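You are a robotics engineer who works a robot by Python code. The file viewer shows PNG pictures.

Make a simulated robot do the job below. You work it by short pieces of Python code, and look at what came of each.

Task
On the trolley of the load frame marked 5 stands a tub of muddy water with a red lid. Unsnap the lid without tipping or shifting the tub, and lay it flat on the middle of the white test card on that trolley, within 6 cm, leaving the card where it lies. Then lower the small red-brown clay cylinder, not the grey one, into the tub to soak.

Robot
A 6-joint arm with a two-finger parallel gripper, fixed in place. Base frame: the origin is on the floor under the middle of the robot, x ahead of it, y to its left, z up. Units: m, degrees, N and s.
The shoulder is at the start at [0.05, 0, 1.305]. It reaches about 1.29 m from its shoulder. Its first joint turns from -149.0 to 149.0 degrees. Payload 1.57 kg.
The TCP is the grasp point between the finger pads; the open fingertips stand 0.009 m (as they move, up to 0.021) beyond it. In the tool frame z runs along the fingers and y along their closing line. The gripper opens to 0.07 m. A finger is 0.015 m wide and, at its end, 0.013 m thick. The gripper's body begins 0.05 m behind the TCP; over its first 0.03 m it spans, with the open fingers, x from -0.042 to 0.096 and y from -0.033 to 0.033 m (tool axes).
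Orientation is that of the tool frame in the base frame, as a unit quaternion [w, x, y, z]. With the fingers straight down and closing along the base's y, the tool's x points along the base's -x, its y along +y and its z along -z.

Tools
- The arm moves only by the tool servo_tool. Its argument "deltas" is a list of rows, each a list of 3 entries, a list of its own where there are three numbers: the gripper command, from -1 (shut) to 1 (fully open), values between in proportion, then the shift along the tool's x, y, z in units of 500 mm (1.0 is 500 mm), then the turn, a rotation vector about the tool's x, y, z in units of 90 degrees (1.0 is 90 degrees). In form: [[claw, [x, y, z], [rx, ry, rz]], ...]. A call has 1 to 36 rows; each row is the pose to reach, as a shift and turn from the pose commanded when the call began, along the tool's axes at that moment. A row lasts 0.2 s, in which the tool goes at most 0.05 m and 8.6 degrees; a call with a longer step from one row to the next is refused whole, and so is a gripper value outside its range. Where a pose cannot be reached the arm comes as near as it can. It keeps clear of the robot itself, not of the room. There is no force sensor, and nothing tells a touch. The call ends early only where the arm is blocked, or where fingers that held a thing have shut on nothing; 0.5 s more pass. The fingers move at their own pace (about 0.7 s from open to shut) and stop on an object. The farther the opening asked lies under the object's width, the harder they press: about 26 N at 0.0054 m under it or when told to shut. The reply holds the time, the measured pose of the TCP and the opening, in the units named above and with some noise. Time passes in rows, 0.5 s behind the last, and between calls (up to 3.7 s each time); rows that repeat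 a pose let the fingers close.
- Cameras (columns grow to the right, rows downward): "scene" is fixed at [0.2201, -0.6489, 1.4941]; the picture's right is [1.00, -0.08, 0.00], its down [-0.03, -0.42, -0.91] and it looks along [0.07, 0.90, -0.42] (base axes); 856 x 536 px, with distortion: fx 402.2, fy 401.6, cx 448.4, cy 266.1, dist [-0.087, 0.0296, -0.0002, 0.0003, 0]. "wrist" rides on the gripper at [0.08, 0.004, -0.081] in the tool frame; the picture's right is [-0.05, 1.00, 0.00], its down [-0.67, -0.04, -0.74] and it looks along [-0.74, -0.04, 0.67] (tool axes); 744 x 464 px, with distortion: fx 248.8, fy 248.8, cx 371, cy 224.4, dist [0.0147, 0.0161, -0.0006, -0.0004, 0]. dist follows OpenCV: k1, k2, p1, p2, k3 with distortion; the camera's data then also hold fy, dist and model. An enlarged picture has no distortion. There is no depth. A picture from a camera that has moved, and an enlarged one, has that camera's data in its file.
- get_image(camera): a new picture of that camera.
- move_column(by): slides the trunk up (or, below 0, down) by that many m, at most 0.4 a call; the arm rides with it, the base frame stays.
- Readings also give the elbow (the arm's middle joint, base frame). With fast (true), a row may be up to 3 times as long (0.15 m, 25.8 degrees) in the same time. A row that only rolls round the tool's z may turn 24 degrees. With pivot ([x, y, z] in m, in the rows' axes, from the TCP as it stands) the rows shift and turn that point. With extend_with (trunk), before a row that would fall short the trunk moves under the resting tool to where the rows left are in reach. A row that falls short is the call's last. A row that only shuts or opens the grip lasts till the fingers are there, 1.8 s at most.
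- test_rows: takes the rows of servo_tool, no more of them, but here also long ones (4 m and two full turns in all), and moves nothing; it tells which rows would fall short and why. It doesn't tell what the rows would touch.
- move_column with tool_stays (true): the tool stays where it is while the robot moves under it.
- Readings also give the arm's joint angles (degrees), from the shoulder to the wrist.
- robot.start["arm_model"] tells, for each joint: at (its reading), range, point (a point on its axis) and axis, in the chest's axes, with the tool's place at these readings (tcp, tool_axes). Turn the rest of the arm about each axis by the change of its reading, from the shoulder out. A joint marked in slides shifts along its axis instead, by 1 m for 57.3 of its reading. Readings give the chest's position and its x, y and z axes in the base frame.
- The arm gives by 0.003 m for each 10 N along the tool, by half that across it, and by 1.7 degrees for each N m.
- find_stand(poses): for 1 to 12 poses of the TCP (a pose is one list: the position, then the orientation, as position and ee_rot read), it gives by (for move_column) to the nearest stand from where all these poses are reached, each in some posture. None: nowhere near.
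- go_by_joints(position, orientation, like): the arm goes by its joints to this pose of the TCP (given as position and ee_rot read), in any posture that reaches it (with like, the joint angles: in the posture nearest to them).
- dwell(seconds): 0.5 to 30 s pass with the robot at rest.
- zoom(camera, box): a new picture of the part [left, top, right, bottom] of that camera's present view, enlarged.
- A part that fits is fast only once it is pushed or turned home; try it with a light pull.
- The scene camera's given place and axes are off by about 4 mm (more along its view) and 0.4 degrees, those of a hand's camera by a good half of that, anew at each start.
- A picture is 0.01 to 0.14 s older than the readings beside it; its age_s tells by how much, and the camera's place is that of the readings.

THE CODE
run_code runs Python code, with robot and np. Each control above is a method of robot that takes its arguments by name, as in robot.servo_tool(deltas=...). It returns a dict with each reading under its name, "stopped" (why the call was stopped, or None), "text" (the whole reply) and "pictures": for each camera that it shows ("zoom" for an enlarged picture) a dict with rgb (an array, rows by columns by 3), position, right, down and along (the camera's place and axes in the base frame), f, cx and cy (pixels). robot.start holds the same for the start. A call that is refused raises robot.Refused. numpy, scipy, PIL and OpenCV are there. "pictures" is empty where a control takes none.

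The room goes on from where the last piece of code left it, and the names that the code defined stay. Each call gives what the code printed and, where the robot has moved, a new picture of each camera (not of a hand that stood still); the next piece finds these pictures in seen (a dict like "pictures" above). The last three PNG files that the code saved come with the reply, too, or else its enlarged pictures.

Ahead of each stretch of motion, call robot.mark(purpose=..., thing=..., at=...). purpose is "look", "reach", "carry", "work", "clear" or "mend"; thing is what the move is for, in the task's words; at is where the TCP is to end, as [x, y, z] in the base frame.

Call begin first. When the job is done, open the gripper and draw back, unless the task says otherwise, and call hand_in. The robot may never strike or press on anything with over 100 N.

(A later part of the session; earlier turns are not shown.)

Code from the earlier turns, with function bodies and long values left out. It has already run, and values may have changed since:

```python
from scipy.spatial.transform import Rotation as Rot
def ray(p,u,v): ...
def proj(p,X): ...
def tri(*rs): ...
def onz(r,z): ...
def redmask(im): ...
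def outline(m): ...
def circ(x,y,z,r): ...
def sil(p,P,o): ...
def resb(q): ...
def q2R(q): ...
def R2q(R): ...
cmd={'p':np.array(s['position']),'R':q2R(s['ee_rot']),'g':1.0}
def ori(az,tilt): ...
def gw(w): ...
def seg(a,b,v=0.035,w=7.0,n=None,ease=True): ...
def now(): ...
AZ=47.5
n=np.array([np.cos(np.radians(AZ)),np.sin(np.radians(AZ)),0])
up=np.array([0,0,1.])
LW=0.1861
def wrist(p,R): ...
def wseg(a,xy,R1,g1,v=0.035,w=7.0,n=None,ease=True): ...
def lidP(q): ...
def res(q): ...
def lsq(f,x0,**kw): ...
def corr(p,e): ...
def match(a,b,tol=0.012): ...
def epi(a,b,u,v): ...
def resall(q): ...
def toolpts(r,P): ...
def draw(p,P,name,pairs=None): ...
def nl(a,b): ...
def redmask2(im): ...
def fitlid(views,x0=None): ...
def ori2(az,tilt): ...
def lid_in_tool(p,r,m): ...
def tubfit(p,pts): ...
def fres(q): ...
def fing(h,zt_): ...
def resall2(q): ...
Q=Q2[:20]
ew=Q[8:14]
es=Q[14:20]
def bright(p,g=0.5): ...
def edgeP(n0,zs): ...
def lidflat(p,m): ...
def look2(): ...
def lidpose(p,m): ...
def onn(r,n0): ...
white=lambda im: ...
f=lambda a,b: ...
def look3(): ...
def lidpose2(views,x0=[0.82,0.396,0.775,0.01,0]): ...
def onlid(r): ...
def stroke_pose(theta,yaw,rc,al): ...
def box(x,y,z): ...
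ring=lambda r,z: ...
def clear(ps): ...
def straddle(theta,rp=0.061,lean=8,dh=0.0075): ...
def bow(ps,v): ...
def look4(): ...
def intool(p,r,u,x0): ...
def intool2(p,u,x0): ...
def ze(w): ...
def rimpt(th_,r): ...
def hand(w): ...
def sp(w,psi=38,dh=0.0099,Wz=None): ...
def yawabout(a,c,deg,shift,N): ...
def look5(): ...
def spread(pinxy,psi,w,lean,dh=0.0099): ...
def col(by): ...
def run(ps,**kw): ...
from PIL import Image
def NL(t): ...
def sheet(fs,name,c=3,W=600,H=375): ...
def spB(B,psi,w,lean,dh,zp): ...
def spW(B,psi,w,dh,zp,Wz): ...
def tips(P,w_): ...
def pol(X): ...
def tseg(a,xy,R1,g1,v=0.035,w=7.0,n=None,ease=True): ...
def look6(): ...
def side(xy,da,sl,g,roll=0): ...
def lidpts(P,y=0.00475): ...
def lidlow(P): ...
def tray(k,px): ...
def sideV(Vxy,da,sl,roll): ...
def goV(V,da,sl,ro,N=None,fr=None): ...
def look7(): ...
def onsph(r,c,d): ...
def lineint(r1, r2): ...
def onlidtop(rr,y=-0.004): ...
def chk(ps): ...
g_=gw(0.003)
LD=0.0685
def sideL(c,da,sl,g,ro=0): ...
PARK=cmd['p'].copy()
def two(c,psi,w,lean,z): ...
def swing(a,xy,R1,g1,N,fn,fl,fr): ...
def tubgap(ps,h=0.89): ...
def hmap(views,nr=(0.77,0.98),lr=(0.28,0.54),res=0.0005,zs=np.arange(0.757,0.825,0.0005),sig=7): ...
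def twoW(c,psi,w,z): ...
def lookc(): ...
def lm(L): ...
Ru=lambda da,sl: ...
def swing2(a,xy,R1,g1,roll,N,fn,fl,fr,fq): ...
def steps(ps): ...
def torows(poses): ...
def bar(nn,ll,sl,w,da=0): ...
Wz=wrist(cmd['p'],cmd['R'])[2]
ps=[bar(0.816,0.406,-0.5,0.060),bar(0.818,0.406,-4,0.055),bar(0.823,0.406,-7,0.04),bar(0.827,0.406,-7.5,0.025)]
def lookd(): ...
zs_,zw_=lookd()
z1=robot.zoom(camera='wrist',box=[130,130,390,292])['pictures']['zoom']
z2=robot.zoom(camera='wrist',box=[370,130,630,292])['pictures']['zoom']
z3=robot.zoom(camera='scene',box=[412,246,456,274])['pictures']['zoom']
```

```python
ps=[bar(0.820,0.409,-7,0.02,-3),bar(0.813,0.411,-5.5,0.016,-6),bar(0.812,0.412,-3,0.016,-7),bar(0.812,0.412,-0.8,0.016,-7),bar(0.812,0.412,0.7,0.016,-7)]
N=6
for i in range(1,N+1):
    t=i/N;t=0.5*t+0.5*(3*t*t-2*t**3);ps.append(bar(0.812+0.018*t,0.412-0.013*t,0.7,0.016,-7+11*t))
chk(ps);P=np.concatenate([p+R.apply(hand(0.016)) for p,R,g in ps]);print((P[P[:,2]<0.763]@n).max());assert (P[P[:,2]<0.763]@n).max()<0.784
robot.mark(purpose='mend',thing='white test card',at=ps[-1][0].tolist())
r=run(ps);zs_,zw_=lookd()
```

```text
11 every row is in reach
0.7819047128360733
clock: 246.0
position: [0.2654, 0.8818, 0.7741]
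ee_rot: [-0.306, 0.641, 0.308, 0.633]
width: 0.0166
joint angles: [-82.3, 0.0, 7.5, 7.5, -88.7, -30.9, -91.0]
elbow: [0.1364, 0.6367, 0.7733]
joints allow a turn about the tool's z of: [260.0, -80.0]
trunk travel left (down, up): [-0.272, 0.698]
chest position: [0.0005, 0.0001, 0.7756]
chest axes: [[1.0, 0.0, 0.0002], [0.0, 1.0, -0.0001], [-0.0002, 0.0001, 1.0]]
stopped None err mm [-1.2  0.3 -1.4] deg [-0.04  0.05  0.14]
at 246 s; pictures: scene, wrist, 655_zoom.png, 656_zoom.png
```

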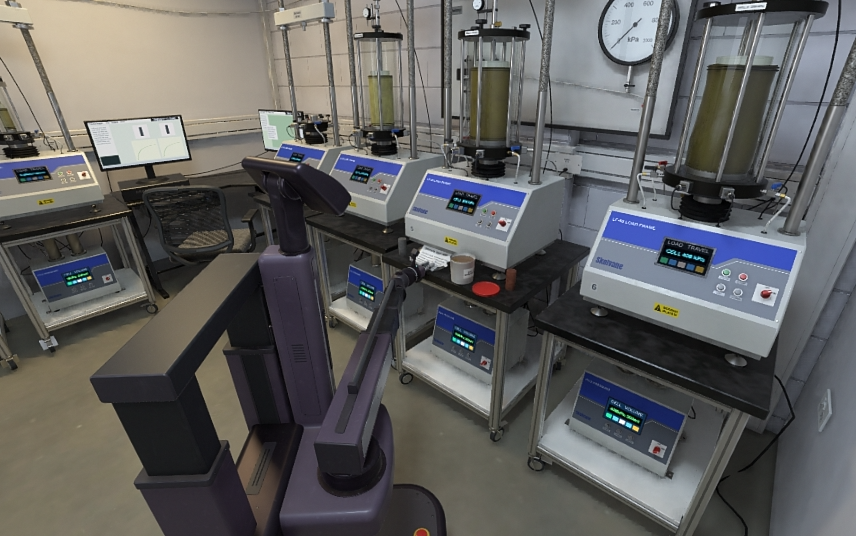

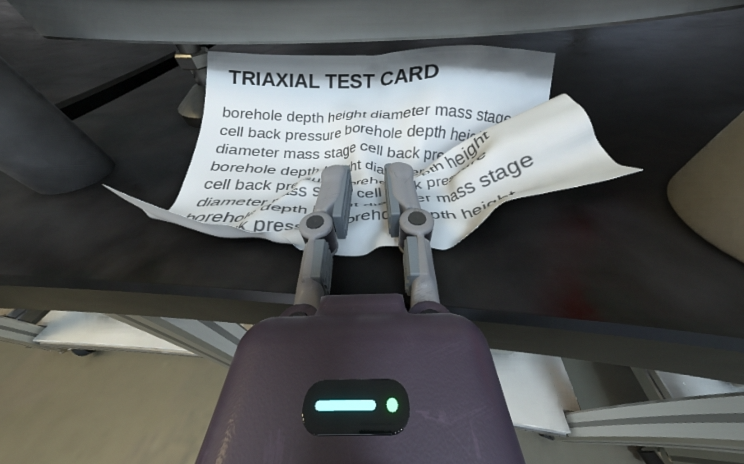

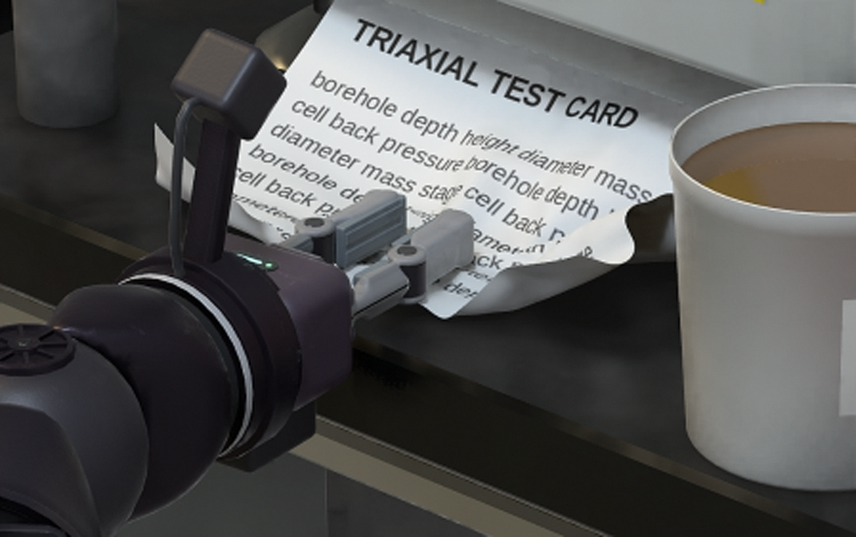

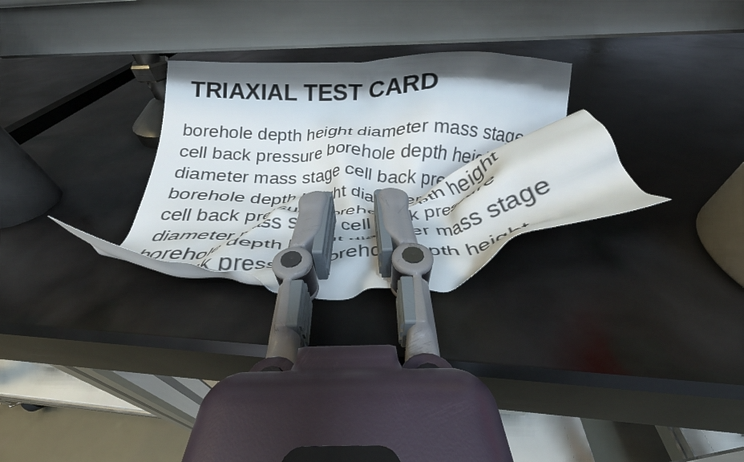

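```python
A=corr(zs_,es);B=corr(zw_,ew)
lm([('T',(360,21),(193,83),(14,136)),('D',(634,117),(436,80),(142,133)),('FL',(154,122),(47,216),(0,0)),('flap',(541,262),(672,199),(210,0)),('s3',(444,319),(450,292),(140,0)),('b1',(314,77),(185,130),(12,112)),('b4',(252,150),(171,193),(12,72)),('cell',(465,192),(348,170),(101,84)),('hump',(631,205),(584,110),(210,45))])
```

```text
T [0.9236 0.495  0.7992] 0.0003 orig [0.929 0.488]
D [0.9156 0.3658 0.7996] 0.0011 orig [0.926 0.36 ]
FL [0.8122 0.49   0.7994] 0.0006 orig [0.793 0.502]
flap [0.8123 0.3208 0.8006] 0.0026 orig [0.793 0.292]
s3 [0.8147 0.3659 0.7625] 0.0009 orig [0.793 0.362]
b1 [0.9015 0.4973 0.7841] 0.0007 orig [0.905 0.49 ]
b4 [0.8552 0.4854 0.7761] 0.0 orig [0.865 0.49 ]
cell [0.8759 0.4075 0.7745] 0.0006 orig [0.877 0.401]
hump [0.8596 0.3224 0.803 ] 0.0022 orig [0.838 0.292]
at 246 s; pictures: none, as the robot has not moved
```

```python
ps=[bar(0.8295,0.396,0.7,0.016,5),bar(0.829,0.392,0.7,0.016,6.5),bar(0.829,0.392,-1,0.016,6.5),bar(0.828,0.392,-4,0.016,6.5),bar(0.826,0.392,-7.5,0.016,6),bar(0.820,0.392,-10.5,0.016,5),bar(0.800,0.391,-12,0.016,3),bar(0.775,0.390,-12,0.018,1),bar(0.760,0.389,-12,0.02,0)]
chk(ps);P=np.concatenate([p+R.apply(hand(0.016)) for p,R,g in ps]);print((P[P[:,2]<0.763]@n).max());assert (P[P[:,2]<0.763]@n).max()<0.784
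robot.mark(purpose='mend',thing='white test card',at=ps[-1][0].tolist())
r=run(ps);zs_=robot.zoom(camera='scene',box=[402,246,458,281])['pictures']['zoom'];zw_=robot.zoom(camera='wrist',box=[190,60,570,297])['pictures']['zoom']
```

```text
9 every row is in reach
0.7829586711027429
clock: 248.5
position: [0.2261, 0.8219, 0.8164]
ee_rot: [-0.315, 0.575, 0.254, 0.711]
width: 0.0203
joint angles: [-85.5, 0.0, 6.0, 6.0, -109.3, -39.3, -74.8]
elbow: [0.0953, 0.5886, 0.7756]
joints allow a turn about the tool's z of: [240.0, -90.0]
trunk travel left (down, up): [-0.272, 0.698]
chest position: [0.0005, 0.0001, 0.7761]
chest axes: [[1.0, 0.0, 0.0002], [0.0, 1.0, -0.0001], [-0.0002, 0.0001, 1.0]]
stopped None err mm [-0.5 -1.2 -0. ] deg [0.22 0.1  0.11]
at 249 s; pictures: scene, wrist, 660_zoom.png, 661_zoom.png
```

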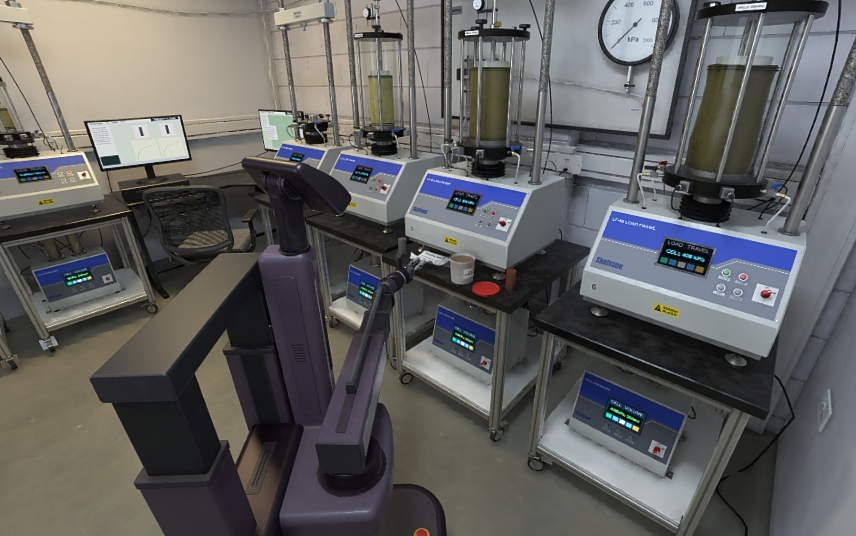

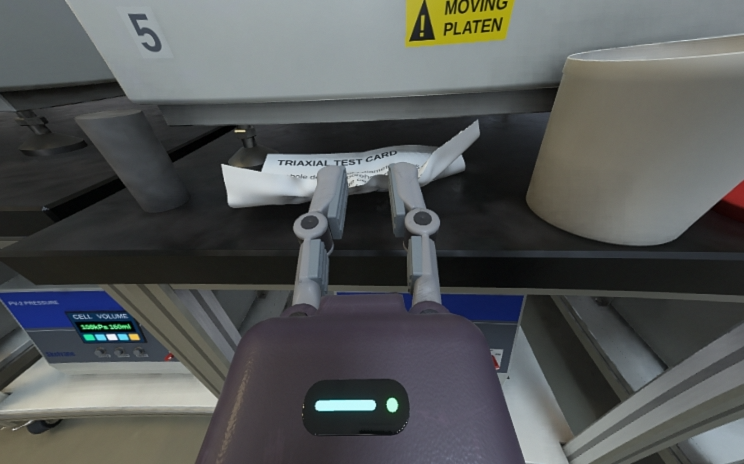

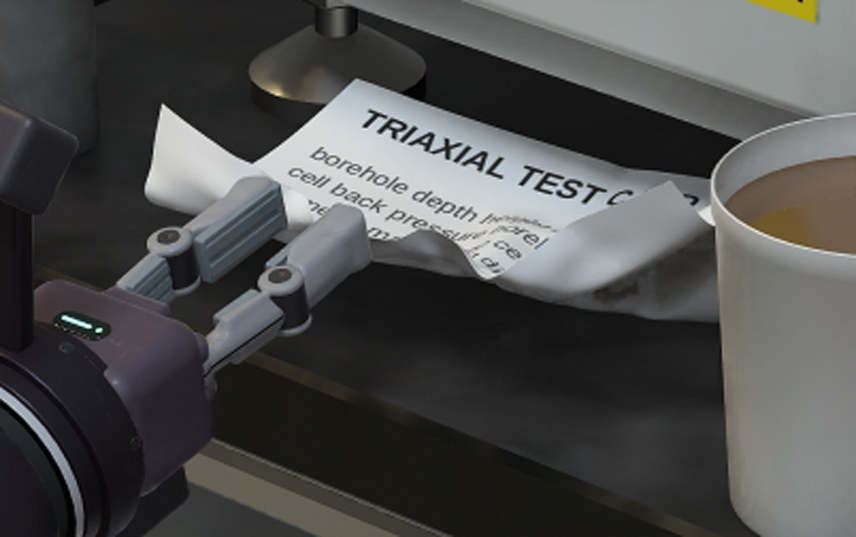

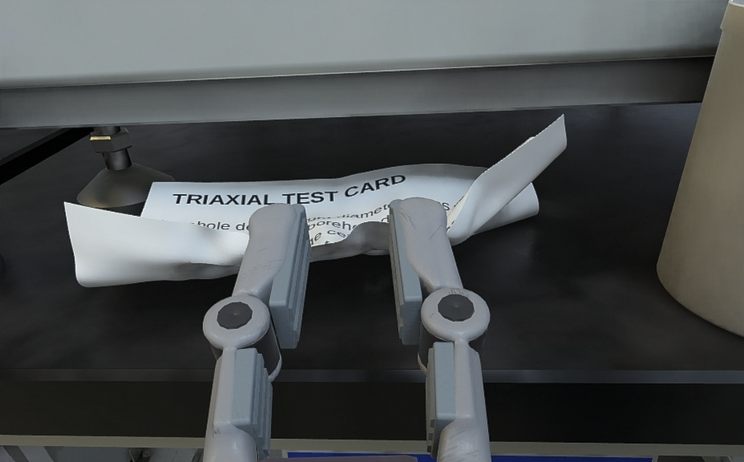

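```python
import inspect
s=robot.get_image(camera='scene'); w=robot.get_image(camera='wrist')
from PIL import Image
z=robot.zoom(camera='scene',box=[400,235,525,313])
Image.fromarray(z['pictures']['zoom']['rgb']).save('z1.png')
Image.fromarray(s['pictures']['scene']['rgb']).save('s1.png')
Image.fromarray(w['pictures']['wrist']['rgb']).save('w1.png')
```

```text
at 249 s; pictures: z1.png, s1.png, w1.png
```

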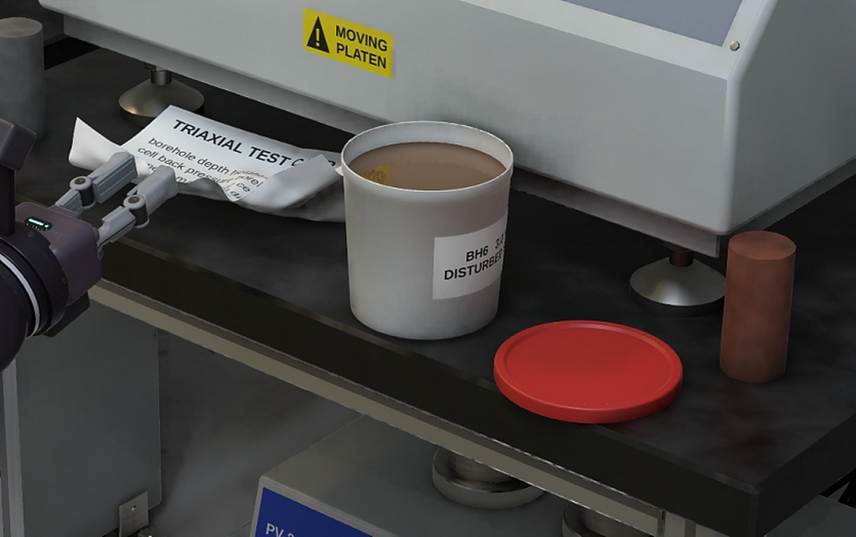

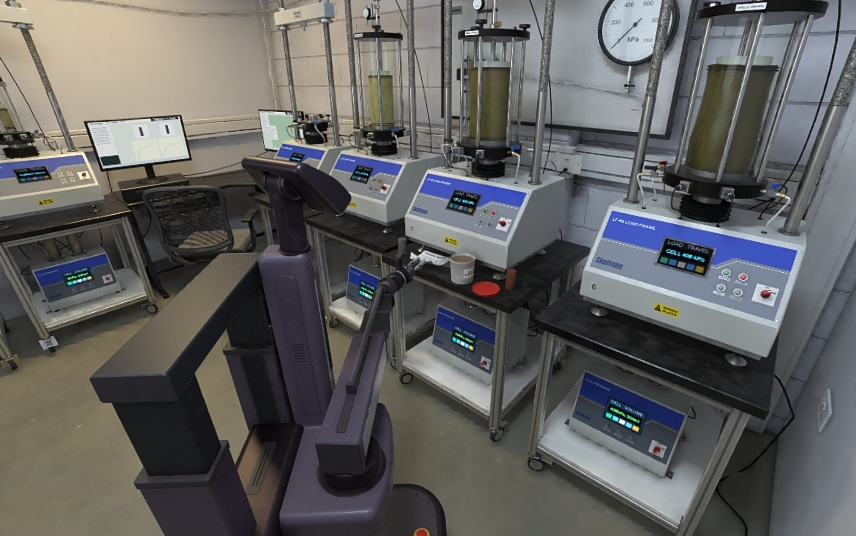

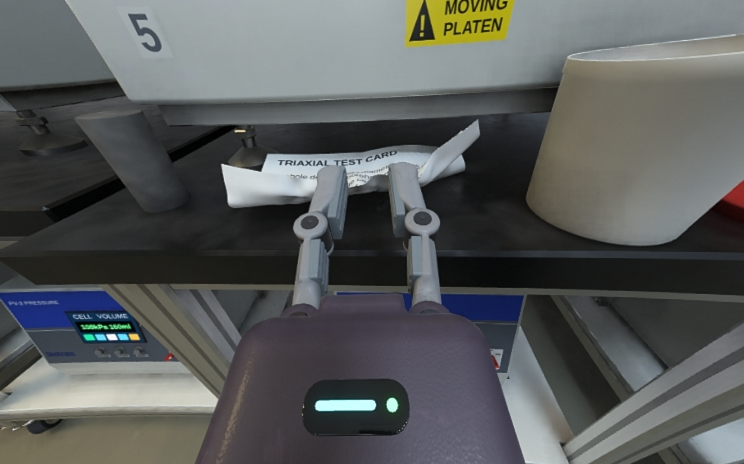

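```python
A=robot.zoom(camera='scene',box=[405,238,461,273])['pictures']['zoom']
B=robot.zoom(camera='wrist',box=[205,80,495,261])['pictures']['zoom']
Image.fromarray(A['rgb']).save('a.png');Image.fromarray(B['rgb']).save('b.png')
print(A['rgb'].shape,B['rgb'].shape)
print(Q,ew,es,Wz,LW,LD)
```

```text
(537, 856, 3) (462, 744, 3)
[ 3.95392354e-01  7.63929209e-01  8.61223770e-01  5.21716707e-02
  8.23346279e-03  7.60375912e-01  4.34434609e-02  4.81227611e-02
  1.40236994e-03  3.57397918e-03  3.45296078e-03  6.06160903e-03
  1.93763711e-03  2.93868404e-04  8.11993391e-03  3.62907253e-03
 -5.36062347e-03 -4.23855667e-03  1.20437504e-05 -7.37903443e-03] [0.00140237 0.00357398 0.00345296 0.00606161 0.00193764 0.00029387] [ 8.11993391e-03  3.62907253e-03 -5.36062347e-03 -4.23855667e-03
  1.20437504e-05 -7.37903443e-03] 0.7777478928379784 0.1861 0.0685
at 249 s; pictures: a.png, b.png
```

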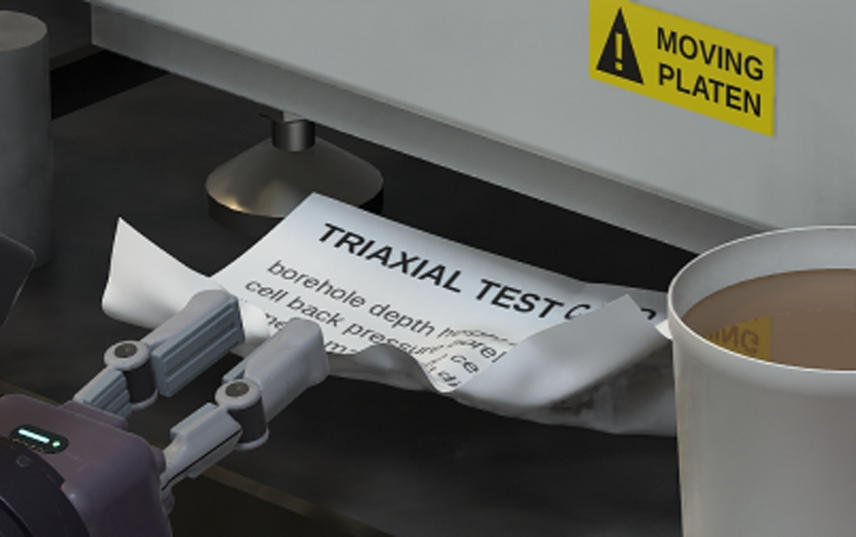

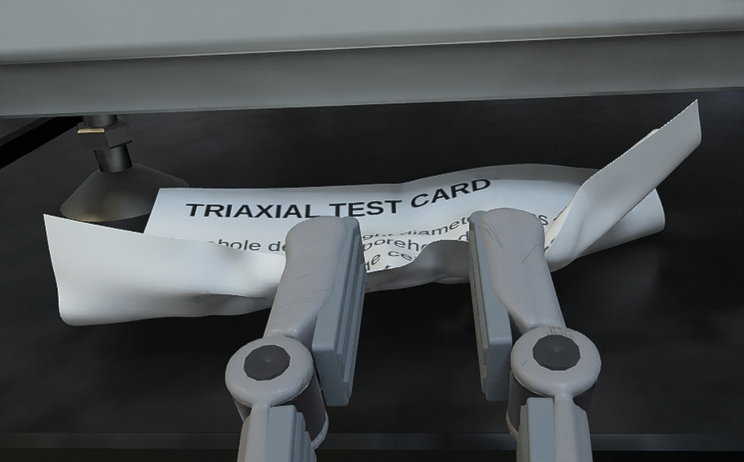

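```python
A0,B0=A,B
A=corr(A0,es);B=corr(B0,ew)
lm([('farL',(314,193),(159,188),(0,148)),('frontL',(119,217),(44,214),(0,0)),('frontR',(629,294),(697,100),(210,0)),
    ('T',(328,226),(194,205),(15,128)),('T2',(497,282),(334,204),(75,128)),('C',(575,308),(421,202),(115,122))])
for nm,px in [('Lfold',(68,324)),('Rfold',(663,228)),('mid',(430,282)),('l2',(200,317))]:
    print(nm,NL(onz(ray(B,*px),0.762)))
```

```text
farL [0.9341 0.5087 0.7793] 0.0005 orig [0.941 0.502]
frontL [0.8276 0.4933 0.8105] 0.0006 orig [0.793 0.502]
frontR [0.8505 0.3147 0.8263] 0.001 orig [0.793 0.292]
T [0.9185 0.4891 0.7776] 0.0012 orig [0.921 0.487]
T2 [0.9346 0.4334 0.7686] 0.0007 orig [0.921 0.427]
C [0.9256 0.3949 0.7724] 0.0018 orig [0.915 0.387]
Lfold [0.8499 0.5154 0.762 ]
Rfold [0.9082 0.2966 0.762 ]
mid [0.8701 0.3907 0.762 ]
l2 [0.8513 0.4696 0.762 ]
at 249 s; pictures: none, as the robot has not moved
```

```python
B1=robot.zoom(camera='wrist',box=[255,125,379,202])['pictures']['zoom']
B2=robot.zoom(camera='wrist',box=[345,115,489,205])['pictures']['zoom']
A1=robot.zoom(camera='scene',box=[415,246,453,270])['pictures']['zoom']
Image.fromarray(B1['rgb']).save('b1.png');Image.fromarray(B2['rgb']).save('b2.png');Image.fromarray(A1['rgb']).save('a1.png')
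```

```text
at 249 s; pictures: b1.png, b2.png, a1.png
```

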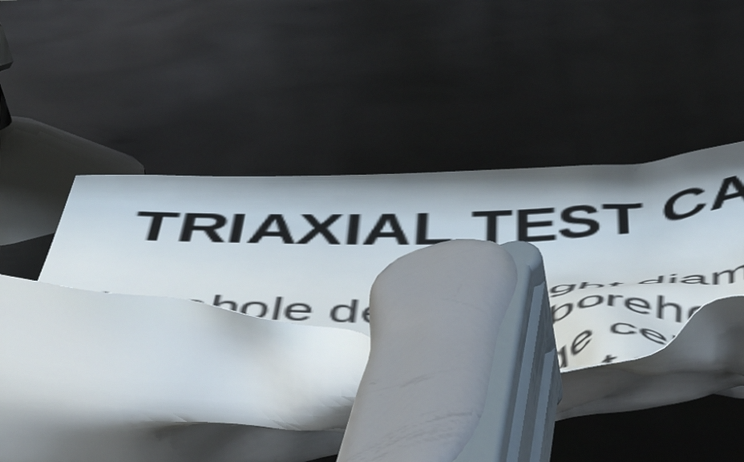

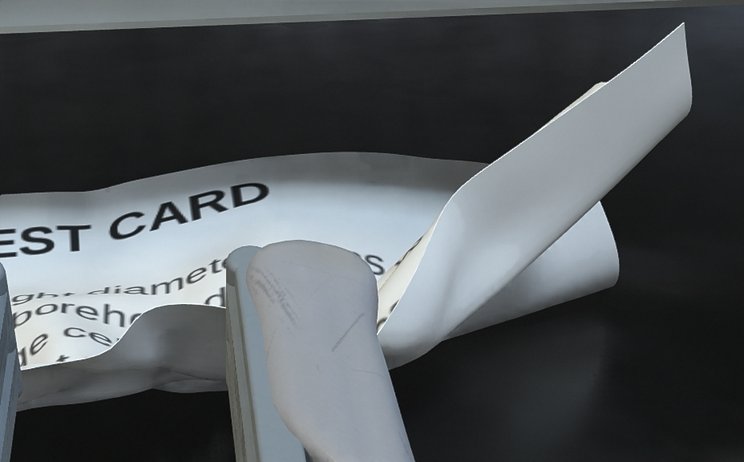

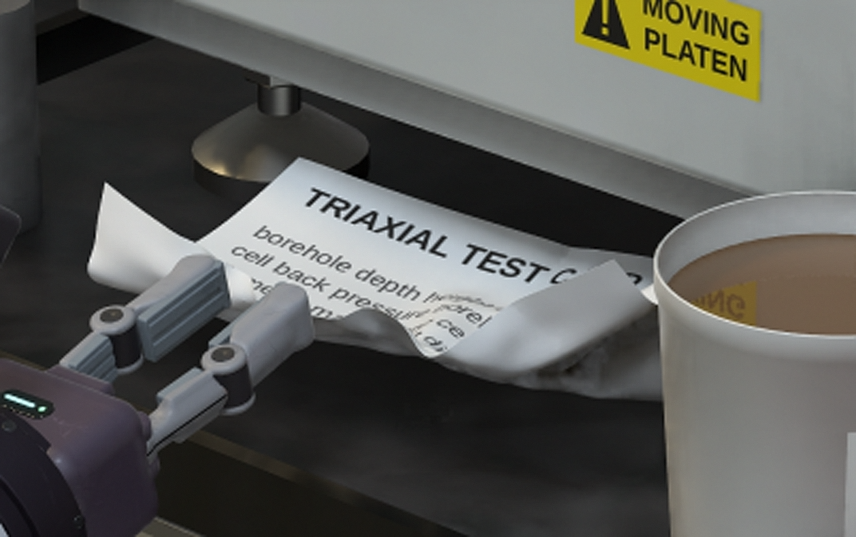

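```python
A=corr(A1,es);B=corr(B1,ew)
lm([('farL',(299,157),(75,175),(0,148)),('Ttop',(320,192),(158,213),(15,128)),('Tbot',(306,206),(150,239),(15,120)),('Lbot',(428,252),(417,242),(62,120)),
('T2top',(476,247),(490,212),(75,128)),('T3top',(539,265),(622,206),(100,128)),('T3bot',(526,283),(622,233),(100,120)),
('ho-o',(321,260),(258,310),(32,100)),('ho-e',(346,269),(299,312),(40,100)),('d',(367,278),(342,313),(48,100)),
('ore-o',(448,311),(590,302),(90,80)),('ore-e',(474,317),(636,303),(98,80)),('ce-c',(447,331),(625,328),(98,68)),('ce-e',(461,334),(652,333),(102,68))])
B=corr(B2,ew)
lm([('C',(560,275),(127,226),(112,124)),('D',(636,279),(255,188),(140,126)),('frontR',(614,260),(684,22),(210,0)),('kink',(543,289),(452,195),(160,0)),('r2',(657,318),(692,108),(210,15))])
# front edge: match curves
se=np.array([(105,182),(150,218),(195,243),(225,263),(260,281),(315,315),(340,317),(365,307),(385,312),(402,326),(418,347),(428,358),(445,352),(480,328),(520,301),(543,289),(580,274),(614,260)],float)
from scipy.interpolate import interp1d
def dens(P,k=30): 
    t=np.arange(len(P));return interp1d(t,P,axis=0)(np.linspace(0,len(P)-1,k*len(P)))
sr=[ray(A,*p) for p in dens(se)];sp=dens(se)
for V,pts in [(corr(B1,ew),[(0,273),(100,290),(200,302),(280,321),(360,334),(565,371),(620,364),(660,352),(690,318),(720,297)]),(corr(B2,ew),[(220,306),(382,328),(410,282),(440,215)])]:
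    for p in pts:
        r=ray(V,*p);o=[tri(q,r) for q in sr];e=np.array([x[1][0] for x in o])
        loc=[i for i in range(1,len(e)-1) if e[i]<e[i-1] and e[i]<=e[i+1] and e[i]<0.0015]
        print(p,[(tuple(sp[i].round().astype(int).tolist()),NL(o[i][0]).tolist()) for i in loc])
```

```text
farL [0.9331 0.5081 0.7798] 0.0007 orig [0.941 0.502]
Ttop [0.9225 0.4902 0.776 ] 0.0008 orig [0.921 0.487]
Tbot [0.9152 0.4898 0.7739] 0.0006 orig [0.913 0.487]
Lbot [0.9198 0.4435 0.7693] 0.0006 orig [0.913 0.44 ]
T2top [0.9285 0.4311 0.7711] 0.0008 orig [0.921 0.427]
T3top [0.9298 0.4069 0.771 ] 0.0011 orig [0.921 0.402]
T3bot [0.9231 0.4066 0.7679] 0.0005 orig [0.913 0.402]
ho-o [0.8951 0.4664 0.7686] 0.0006 orig [0.893 0.47 ]
ho-e [0.9014 0.4616 0.7649] 0.0004 orig [0.893 0.462]
d [0.9035 0.4548 0.7632] 0.0002 orig [0.893 0.454]
ore-o [0.8891 0.4098 0.7699] 0.0002 orig [0.873 0.412]
ore-e [0.8928 0.4027 0.7681] 0.0006 orig [0.873 0.404]
ce-c [0.8814 0.4037 0.7682] 0.0003 orig [0.861 0.404]
ce-e [0.883  0.3997 0.767 ] 0.0004 orig [0.861 0.4  ]
C [0.9257 0.3952 0.7723] 0.0011 orig [0.917 0.39 ]
D [0.929  0.368  0.7778] 0.0008 orig [0.919 0.362]
frontR [0.8501 0.3147 0.8264] 0.0007 orig [0.793 0.292]
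kink [0.8533 0.3439 0.8051] 0.0032 orig [0.793 0.342]
r2 [0.8602 0.3066 0.8093] 0.0016 orig [0.808 0.292]
(0, 273) [((155, 221), [0.823, 0.4692, 0.8064])]
(100, 290) [((184, 237), [0.8254, 0.4595, 0.8028])]
(200, 302) [((210, 253), [0.8231, 0.4472, 0.8018])]
(280, 321) [((237, 269), [0.8268, 0.4397, 0.7973]), ((560, 282), [1.0956, 0.5315, 0.6733])]
(360, 334) [((266, 284), [0.8302, 0.4315, 0.7935]), ((513, 306), [1.0094, 0.4825, 0.7086])]
(565, 371) [((315, 315), [0.8234, 0.4061, 0.792]), ((412, 340), [0.8763, 0.4133, 0.7639]), ((452, 347), [0.8989, 0.4164, 0.7524])]
(620, 364) [((315, 315), [0.815, 0.3988, 0.797]), ((413, 341), [0.8652, 0.4035, 0.7704]), ((451, 348), [0.8852, 0.4054, 0.7603])]
(660, 352) [((315, 315), [0.8095, 0.3939, 0.8007]), ((411, 338), [0.8562, 0.3968, 0.7766]), ((454, 346), [0.8782, 0.3983, 0.7656])]
(690, 318) [((304, 308), [0.8003, 0.39, 0.8081]), ((345, 315), [0.8195, 0.3908, 0.7989]), ((398, 323), [0.8445, 0.3918, 0.7872]), ((471, 334), [0.8802, 0.3933, 0.7703])]
(720, 297) [((293, 302), [0.7922, 0.3868, 0.8139]), ((356, 310), [0.8205, 0.3873, 0.8009]), ((389, 315), [0.8354, 0.3876, 0.794]), ((480, 328), [0.8785, 0.3884, 0.7743])]
(220, 306) [((304, 308), [0.7892, 0.3802, 0.8148]), ((346, 315), [0.807, 0.3796, 0.8066]), ((398, 322), [0.8291, 0.3789, 0.7965]), ((472, 333), [0.862, 0.3778, 0.7814])]
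(382, 328) [((419, 348), [0.815, 0.3587, 0.799]), ((442, 353), [0.8236, 0.3573, 0.7948])]
(410, 282) [((312, 313), [0.774, 0.3634, 0.8234]), ((333, 316), [0.7811, 0.3621, 0.8202]), ((403, 328), [0.8063, 0.3573, 0.809]), ((465, 338), [0.829, 0.3529, 0.7989])]
(440, 215) [((276, 291), [0.7597, 0.3643, 0.8351]), ((365, 307), [0.7902, 0.3576, 0.8223]), ((500, 315), [0.8385, 0.3477, 0.8045])]
at 249 s; pictures: none, as the robot has not moved
```

```python
u_=nl(np.cos(np.radians(-5)),np.sin(np.radians(-5)))
print(NL(PARK),NL(cmd['p']),wrist(cmd['p'],cmd['R'])[2],Wz)
T=side(PARK-u_*0.024,-5,-2.0,gw(0.02))
R1=T[1]*Rot.from_rotvec([0,0,-90],degrees=True)
print(np.degrees((R1.inv()*Ru(-5,-2)).magnitude()))
ps=swing2(now(),T[0],R1,gw(0.02),90,16,(0,0.3),(0.05,1),(0.1,1),(0,1))
print(steps(ps),tubgap(ps));clear(ps);chk(ps)
print([ (w,round(float(ze(w)),4)) for w in (0.0095,0.02,0.03,0.04,0.05,0.07)])
```

```text
[0.7508 0.11   0.7666] [0.76   0.389  0.8164] 0.7777478928379784 0.7777478928379784
0.0
(np.float64(0.0243), np.float64(7.4)) 0.0328
gap to frame 0.1167 gap to tub 0.0328 lowest 0.7398
16 every row is in reach
[(0.0095, 0.0209), (0.02, 0.0209), (0.03, 0.0202), (0.04, 0.0188), (0.05, 0.0166), (0.07, 0.0087)]
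at 249 s; pictures: scene, wrist
```

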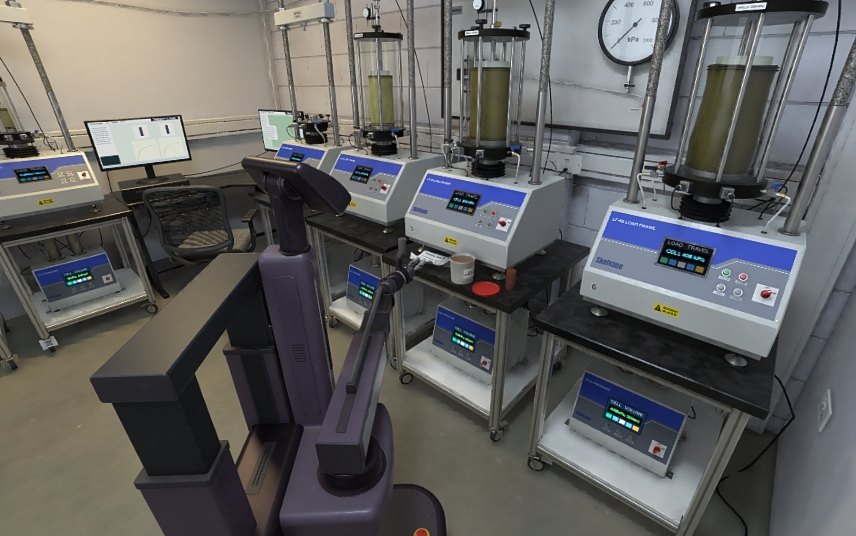

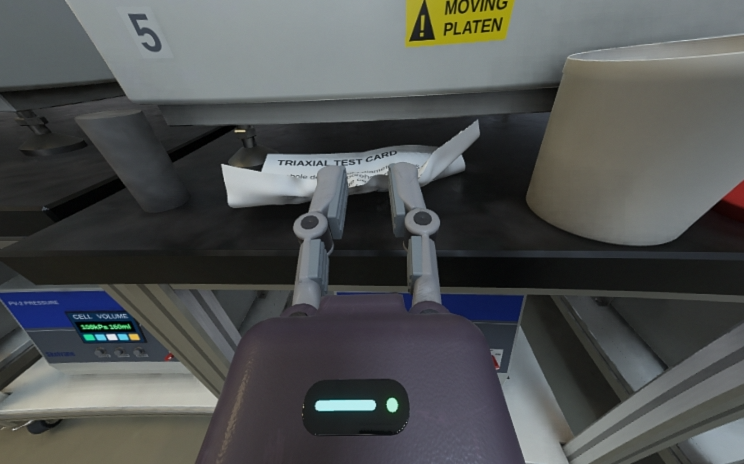

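```python
robot.mark(purpose='reach',thing='red lid',at=[float(PARK[0]),float(PARK[1]),0.7645])
r=run(ps)
by=0.7588-Wz;col(by);Wz+=by
z=robot.zoom(camera='scene',box=[440,268,510,312])['pictures']['zoom'];zw=robot.zoom(camera='wrist',box=[250,80,490,230])['pictures']['zoom']
```

```text
clock: 252.1
position: [0.4071, 0.6103, 0.7835]
ee_rot: [0.661, -0.634, 0.278, -0.289]
width: 0.0203
joint angles: [-65.5, 0.0, 1.5, 1.5, -95.8, -22.9, 5.4]
elbow: [0.2295, 0.3945, 0.7751]
joints allow a turn about the tool's z of: [160.0, -170.0]
trunk travel left (down, up): [-0.272, 0.698]
chest position: [0.0004, 0.0, 0.7755]
chest axes: [[1.0, 0.0, 0.0002], [0.0, 1.0, 0.0], [-0.0002, 0.0, 1.0]]
stopped None err mm [-1.4 -1.3 -0.7] deg [ 0.36 -0.21  0.07]
clock: 253.0
position: [0.4082, 0.6107, 0.7648]
ee_rot: [0.658, -0.636, 0.279, -0.29]
width: 0.0203
joint angles: [-65.5, 0.0, 1.5, 1.5, -95.2, -23.0, 4.7]
elbow: [0.2293, 0.392, 0.7579]
trunk travel left (down, up): [-0.253, 0.717]
chest position: [-0.0008, -0.0007, 0.7575]
chest axes: [[1.0, 0.0, 0.0002], [0.0, 1.0, 0.0], [-0.0002, 0.0, 1.0]]
stopped None err mm [-0.3 -0.9 -0.5]
at 253 s; pictures: scene, wrist, 675_zoom.png, 676_zoom.png
```

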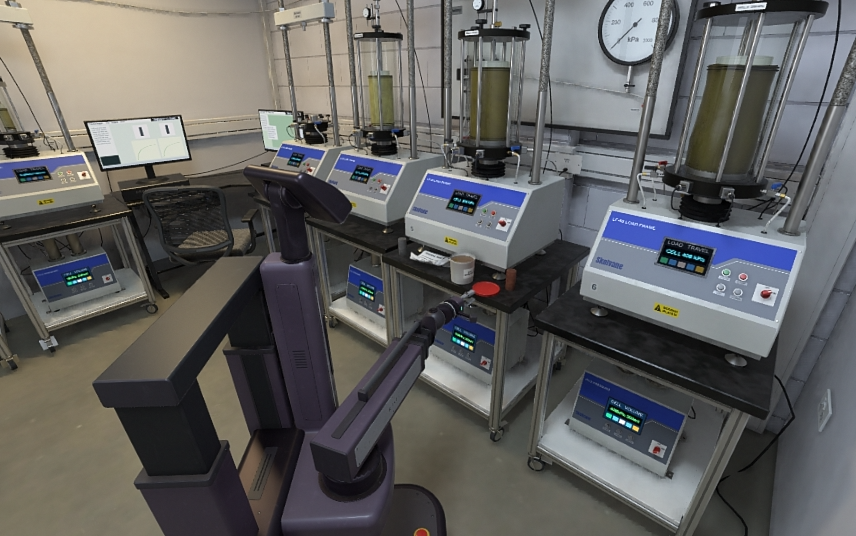

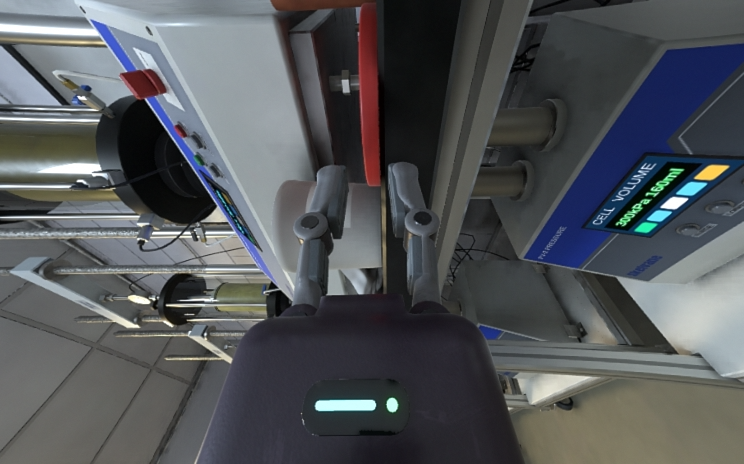

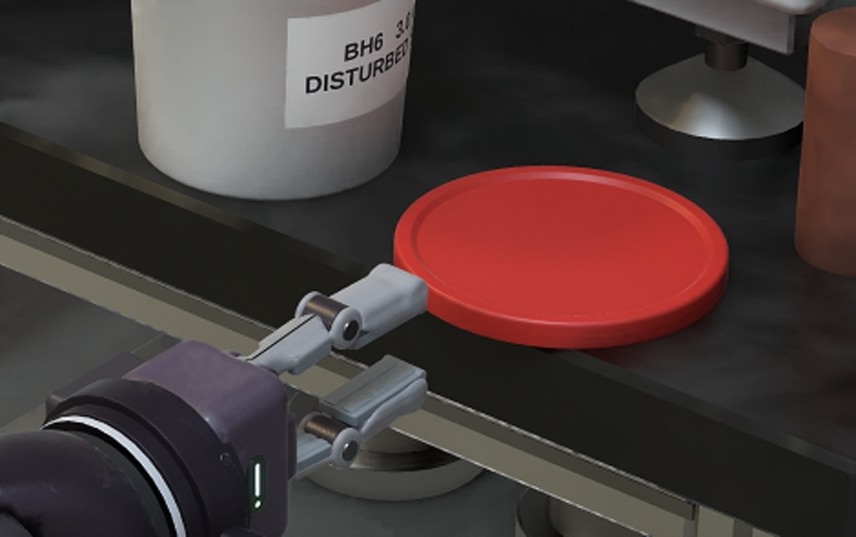

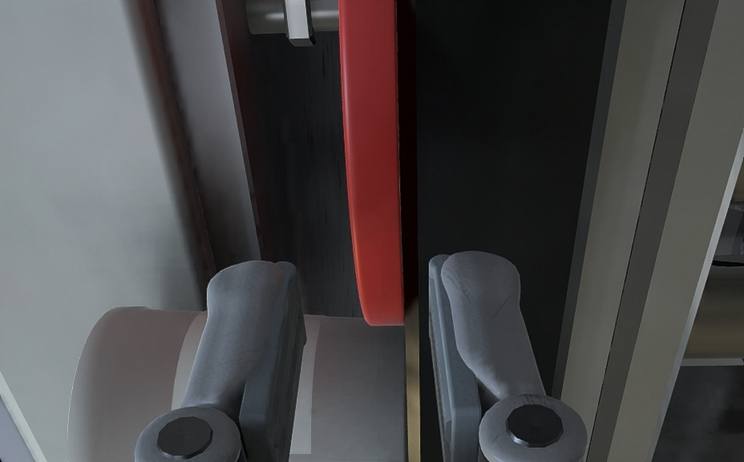

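```python
robot.mark(purpose='reach',thing='red lid',at=[float(PARK[0]),float(PARK[1]),0.7645])
P1=side(PARK+u_*0.0005,-5,-1.8,gw(0.02));P2=(P1[0],P1[1],g_)
ps=tseg(now(),P1[0],P1[1],P1[2],n=3)+[P2];chk(ps);r=run(ps)
z=robot.zoom(camera='scene',box=[440,268,510,312])['pictures']['zoom'];zw=robot.zoom(camera='wrist',box=[250,80,490,230])['pictures']['zoom']
cardS=robot.zoom(camera='scene',box=[412,244,456,272])['pictures']['zoom']
```

```text
4 every row is in reach
clock: 254.3
position: [0.4276, 0.6283, 0.7641]
ee_rot: [0.657, -0.637, 0.282, -0.287]
width: 0.0096
joint angles: [-64.5, 0.0, 2.2, 2.2, -94.3, -22.1, 4.3]
elbow: [0.2487, 0.4118, 0.7595]
joints allow a turn about the tool's z of: [160.0, -170.0]
trunk travel left (down, up): [-0.253, 0.717]
chest position: [-0.0008, -0.0006, 0.7578]
chest axes: [[1.0, 0.0, 0.0001], [0.0, 1.0, -0.0001], [-0.0001, 0.0001, 1.0]]
stopped None err mm [ 1.1  0.1 -0.5] deg [-0.15 -0.02  0.28]
at 254 s; pictures: scene, wrist, 680_zoom.png, 681_zoom.png, 682_zoom.png
```

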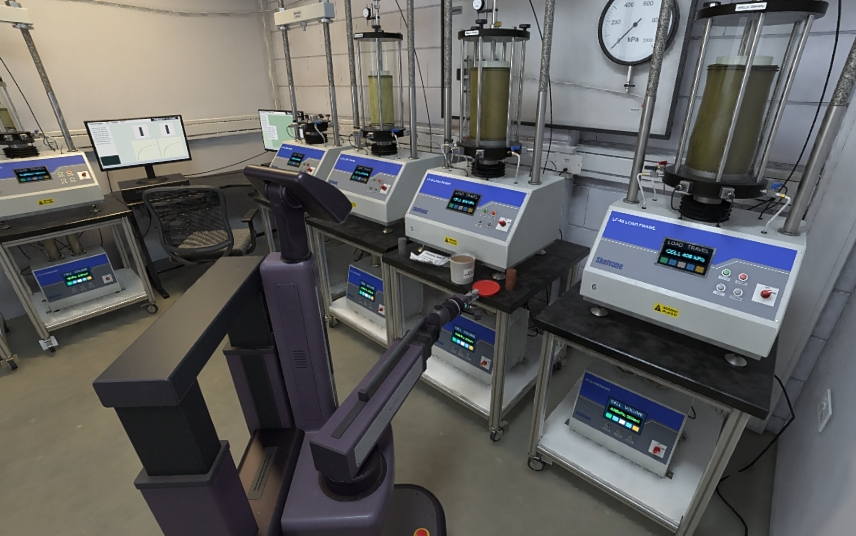

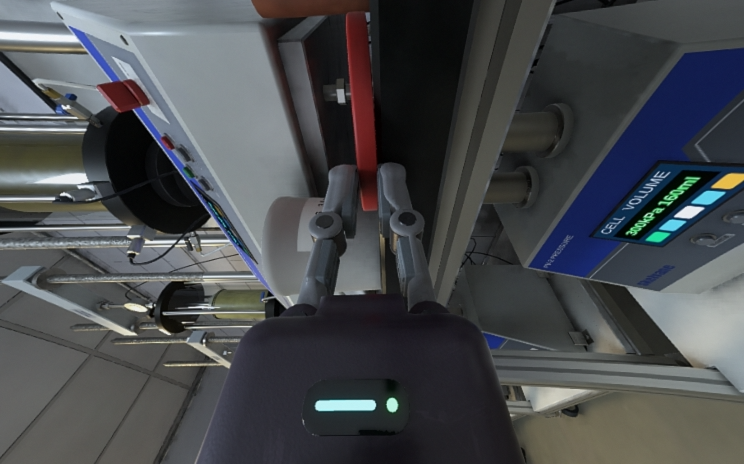

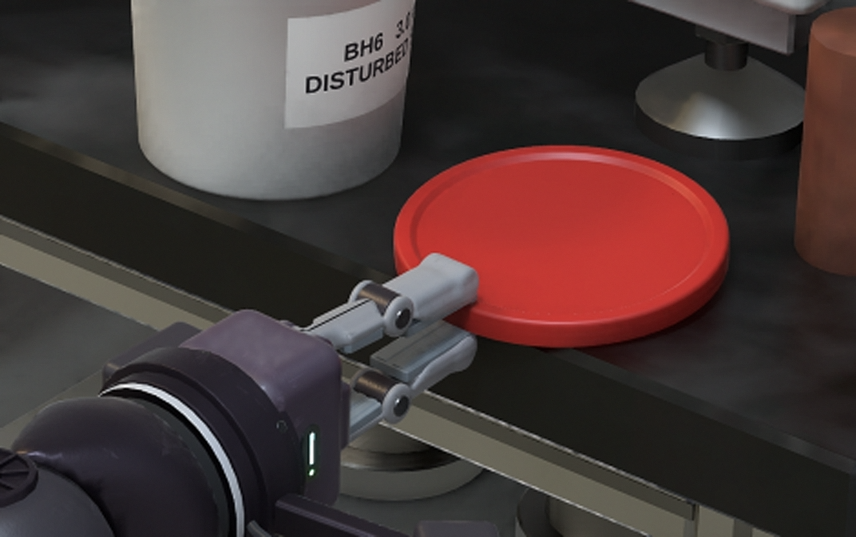

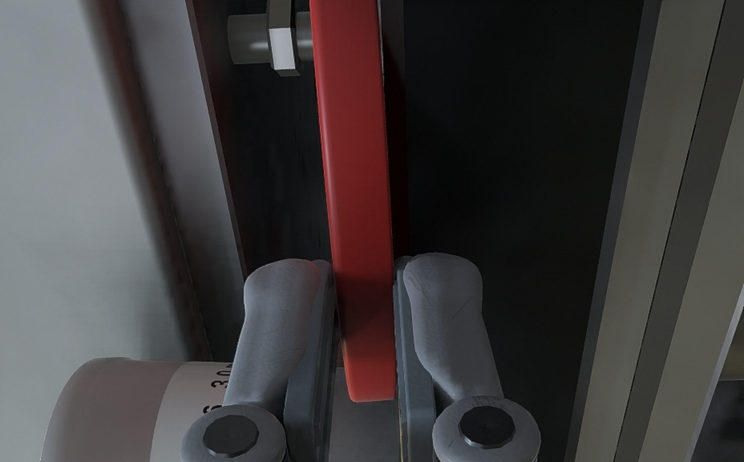

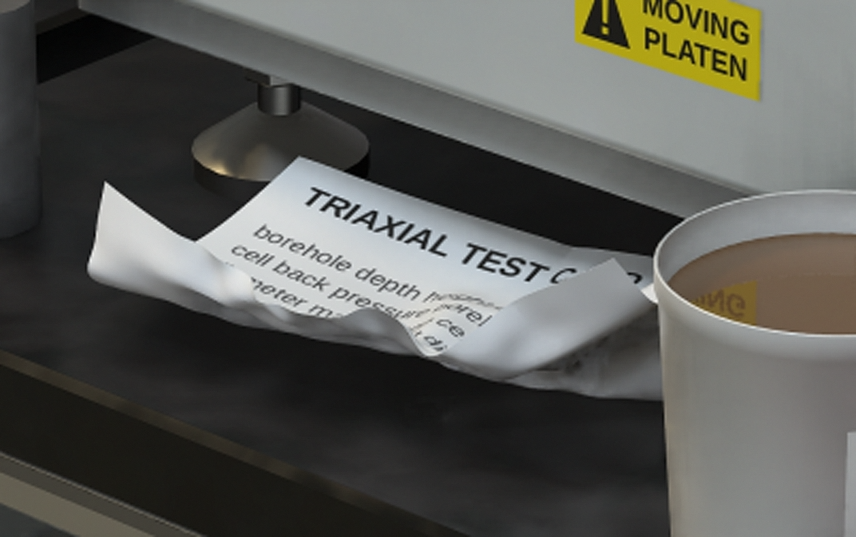

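```python
wv=seen['wrist']
Lp,Lr=lidpose2([(corr(z,es),lambda o:~((o[:,0]<490)&(o[:,1]>245))),(corr(wv,ew),lambda o:(o[:,0]>340)&(o[:,0]<385)&(o[:,1]>16)&(o[:,1]<160))],x0=[0.819,0.104,0.773,-0.007,0])
pm,Rm=np.array(r['position']),q2R(r['ee_rot'])
print('lid top centre in tool',Rm.inv().apply(Lp-pm).round(4),'normal in tool',Rm.inv().apply(Lr.apply(up)).round(3))
print('tool axes',[NL(Rm.apply(v)) for v in np.eye(3)])
```

```text
Traceback (most recent call last):
  File "code178", line 3, in <module>
    Lp,Lr=lidpose2([(corr(z,es),lambda o:~((o[:,0]<490)&(o[:,1]>245))),(corr(wv,ew),lambda o:(o[:,0]>340)&(o[:,0]<385)&(o[:,1]>16)&(o[:,1]<160))],x0=[0.819,0.104,0.773,-0.007,0])
          ~~~~~~~~^^^^^^^^^^^^^^^^^^^^^^^^^^^^^^^^^^^^^^^^^^^^^^^^^^^^^^^^^^^^^^^^^^^^^^^^^^^^^^^^^^^^^^^^^^^^^^^^^^^^^^^^^^^^^^^^^^^^^^^^^^^^^^^^^^^^^^^^^^^^^^^^^^^^^^^^^^^^^^^^
  File "code51", line 10, in lidpose2
    P0=lidP([0,0,0,Q[3],Q[4]])
  File "code7", line 7, in lidP
    def lidP(q): return np.r_[circ(q[0],q[1],q[2],q[3]-0.001),circ(q[0],q[1],q[2]-0.001,q[3]),circ(q[0],q[1],q[2]-q[4],q[3])]
                              ~~~~^^^^^^^^^^^^^^^^^^^^^^^^^^^
  File "code3", line 23, in circ
    def circ(x,y,z,r): return np.c_[x+r*np.cos(th),y+r*np.sin(th),np.full(len(th),z)]
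                                                                          ~~~^^^^
TypeError: object of type 'numpy.float64' has no len()
at 254 s; pictures: none, as the robot has not moved
```

```python
th=np.linspace(0,2*np.pi,180,endpoint=False)
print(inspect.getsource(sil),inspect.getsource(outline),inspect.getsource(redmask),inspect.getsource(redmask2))
Lp,Lr=lidpose2([(corr(z,es),lambda o:~((o[:,0]<490)&(o[:,1]>245))),(corr(wv,ew),lambda o:(o[:,0]>340)&(o[:,0]<385)&(o[:,1]>16)&(o[:,1]<160))],x0=[0.819,0.104,0.773,-0.007,0])
pm,Rm=np.array(r['position']),q2R(r['ee_rot'])
print('lid top centre in tool',Rm.inv().apply(Lp-pm).round(4),'normal in tool',Rm.inv().apply(Lr.apply(up)).round(3))
print('tool axes',[NL(Rm.apply(v)) for v in np.eye(3)])
```

```text
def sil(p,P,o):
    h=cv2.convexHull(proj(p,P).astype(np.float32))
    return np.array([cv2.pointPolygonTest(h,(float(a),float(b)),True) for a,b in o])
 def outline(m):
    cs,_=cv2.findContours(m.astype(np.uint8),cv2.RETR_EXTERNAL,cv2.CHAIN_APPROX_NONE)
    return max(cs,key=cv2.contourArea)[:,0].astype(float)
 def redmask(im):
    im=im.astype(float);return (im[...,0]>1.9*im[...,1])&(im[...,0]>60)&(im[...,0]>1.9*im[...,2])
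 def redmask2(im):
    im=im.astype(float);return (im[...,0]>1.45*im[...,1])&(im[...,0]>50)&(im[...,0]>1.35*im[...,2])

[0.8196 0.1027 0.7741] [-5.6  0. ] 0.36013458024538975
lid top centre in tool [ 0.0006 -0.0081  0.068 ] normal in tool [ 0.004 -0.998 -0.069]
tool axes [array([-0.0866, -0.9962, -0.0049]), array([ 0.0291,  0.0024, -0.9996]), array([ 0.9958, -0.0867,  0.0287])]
at 254 s; pictures: none, as the robot has not moved
```

```python
LT=Rm.inv().apply(Lp-pm);LN=Rm.inv().apply(Lr.apply(up))
def lidring(P,depth=0.0095,k=72):
    p,R,_=P;e1=np.array([0,0,1.])-LN*LN[2];e1/=np.linalg.norm(e1);e2=np.cross(LN,e1);t=np.linspace(0,2*np.pi,k,endpoint=False)
    return p+R.apply(LT-LN*depth+0.052*(np.outer(np.cos(t),e1)+np.outer(np.sin(t),e2)))
SL=30
Rf=ori2(AZ+0,SL);X=lidring((np.zeros(3),Rf,0));c=(X[9]+X[-9])/2
pf=nl(0.944,0.413)+up*0.7785-c
Wf=wrist(pf,Rf)[2];print(NL(pf),Wf,[NL(x) for x in lidring((pf,Rf,0))[[0,9,18,36]]]);clear([(pf,Rf,gw(0.035))])
robot.mark(purpose='carry',thing='red lid',at=[float(v) for v in pf])
by=Wf-Wz;r=col(by);Wz+=by
```

```text
[0.8522 0.4136 0.8302] 0.9232559980576509 [array([0.9577, 0.413 , 0.7718]), array([0.9441, 0.4498, 0.7786]), array([0.9111, 0.465 , 0.7948]), array([0.8642, 0.413 , 0.8175])]
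gap to frame 0.0106 gap to tub 0.0522 lowest 0.7957
clock: 256.6
position: [0.4266, 0.6278, 0.9288]
ee_rot: [0.657, -0.637, 0.281, -0.288]
width: 0.0096
joint angles: [-64.5, 0.0, 2.2, 2.2, -94.5, -22.0, 4.2]
elbow: [0.2454, 0.4111, 0.9221]
trunk travel left (down, up): [-0.418, 0.552]
chest position: [0.0005, -0.0006, 0.9221]
chest axes: [[1.0, 0.0, 0.0001], [0.0, 1.0, -0.0001], [-0.0001, 0.0001, 1.0]]
stopped None err mm [ 0.1 -0.4 -0.3]
at 257 s; pictures: scene, wrist
```

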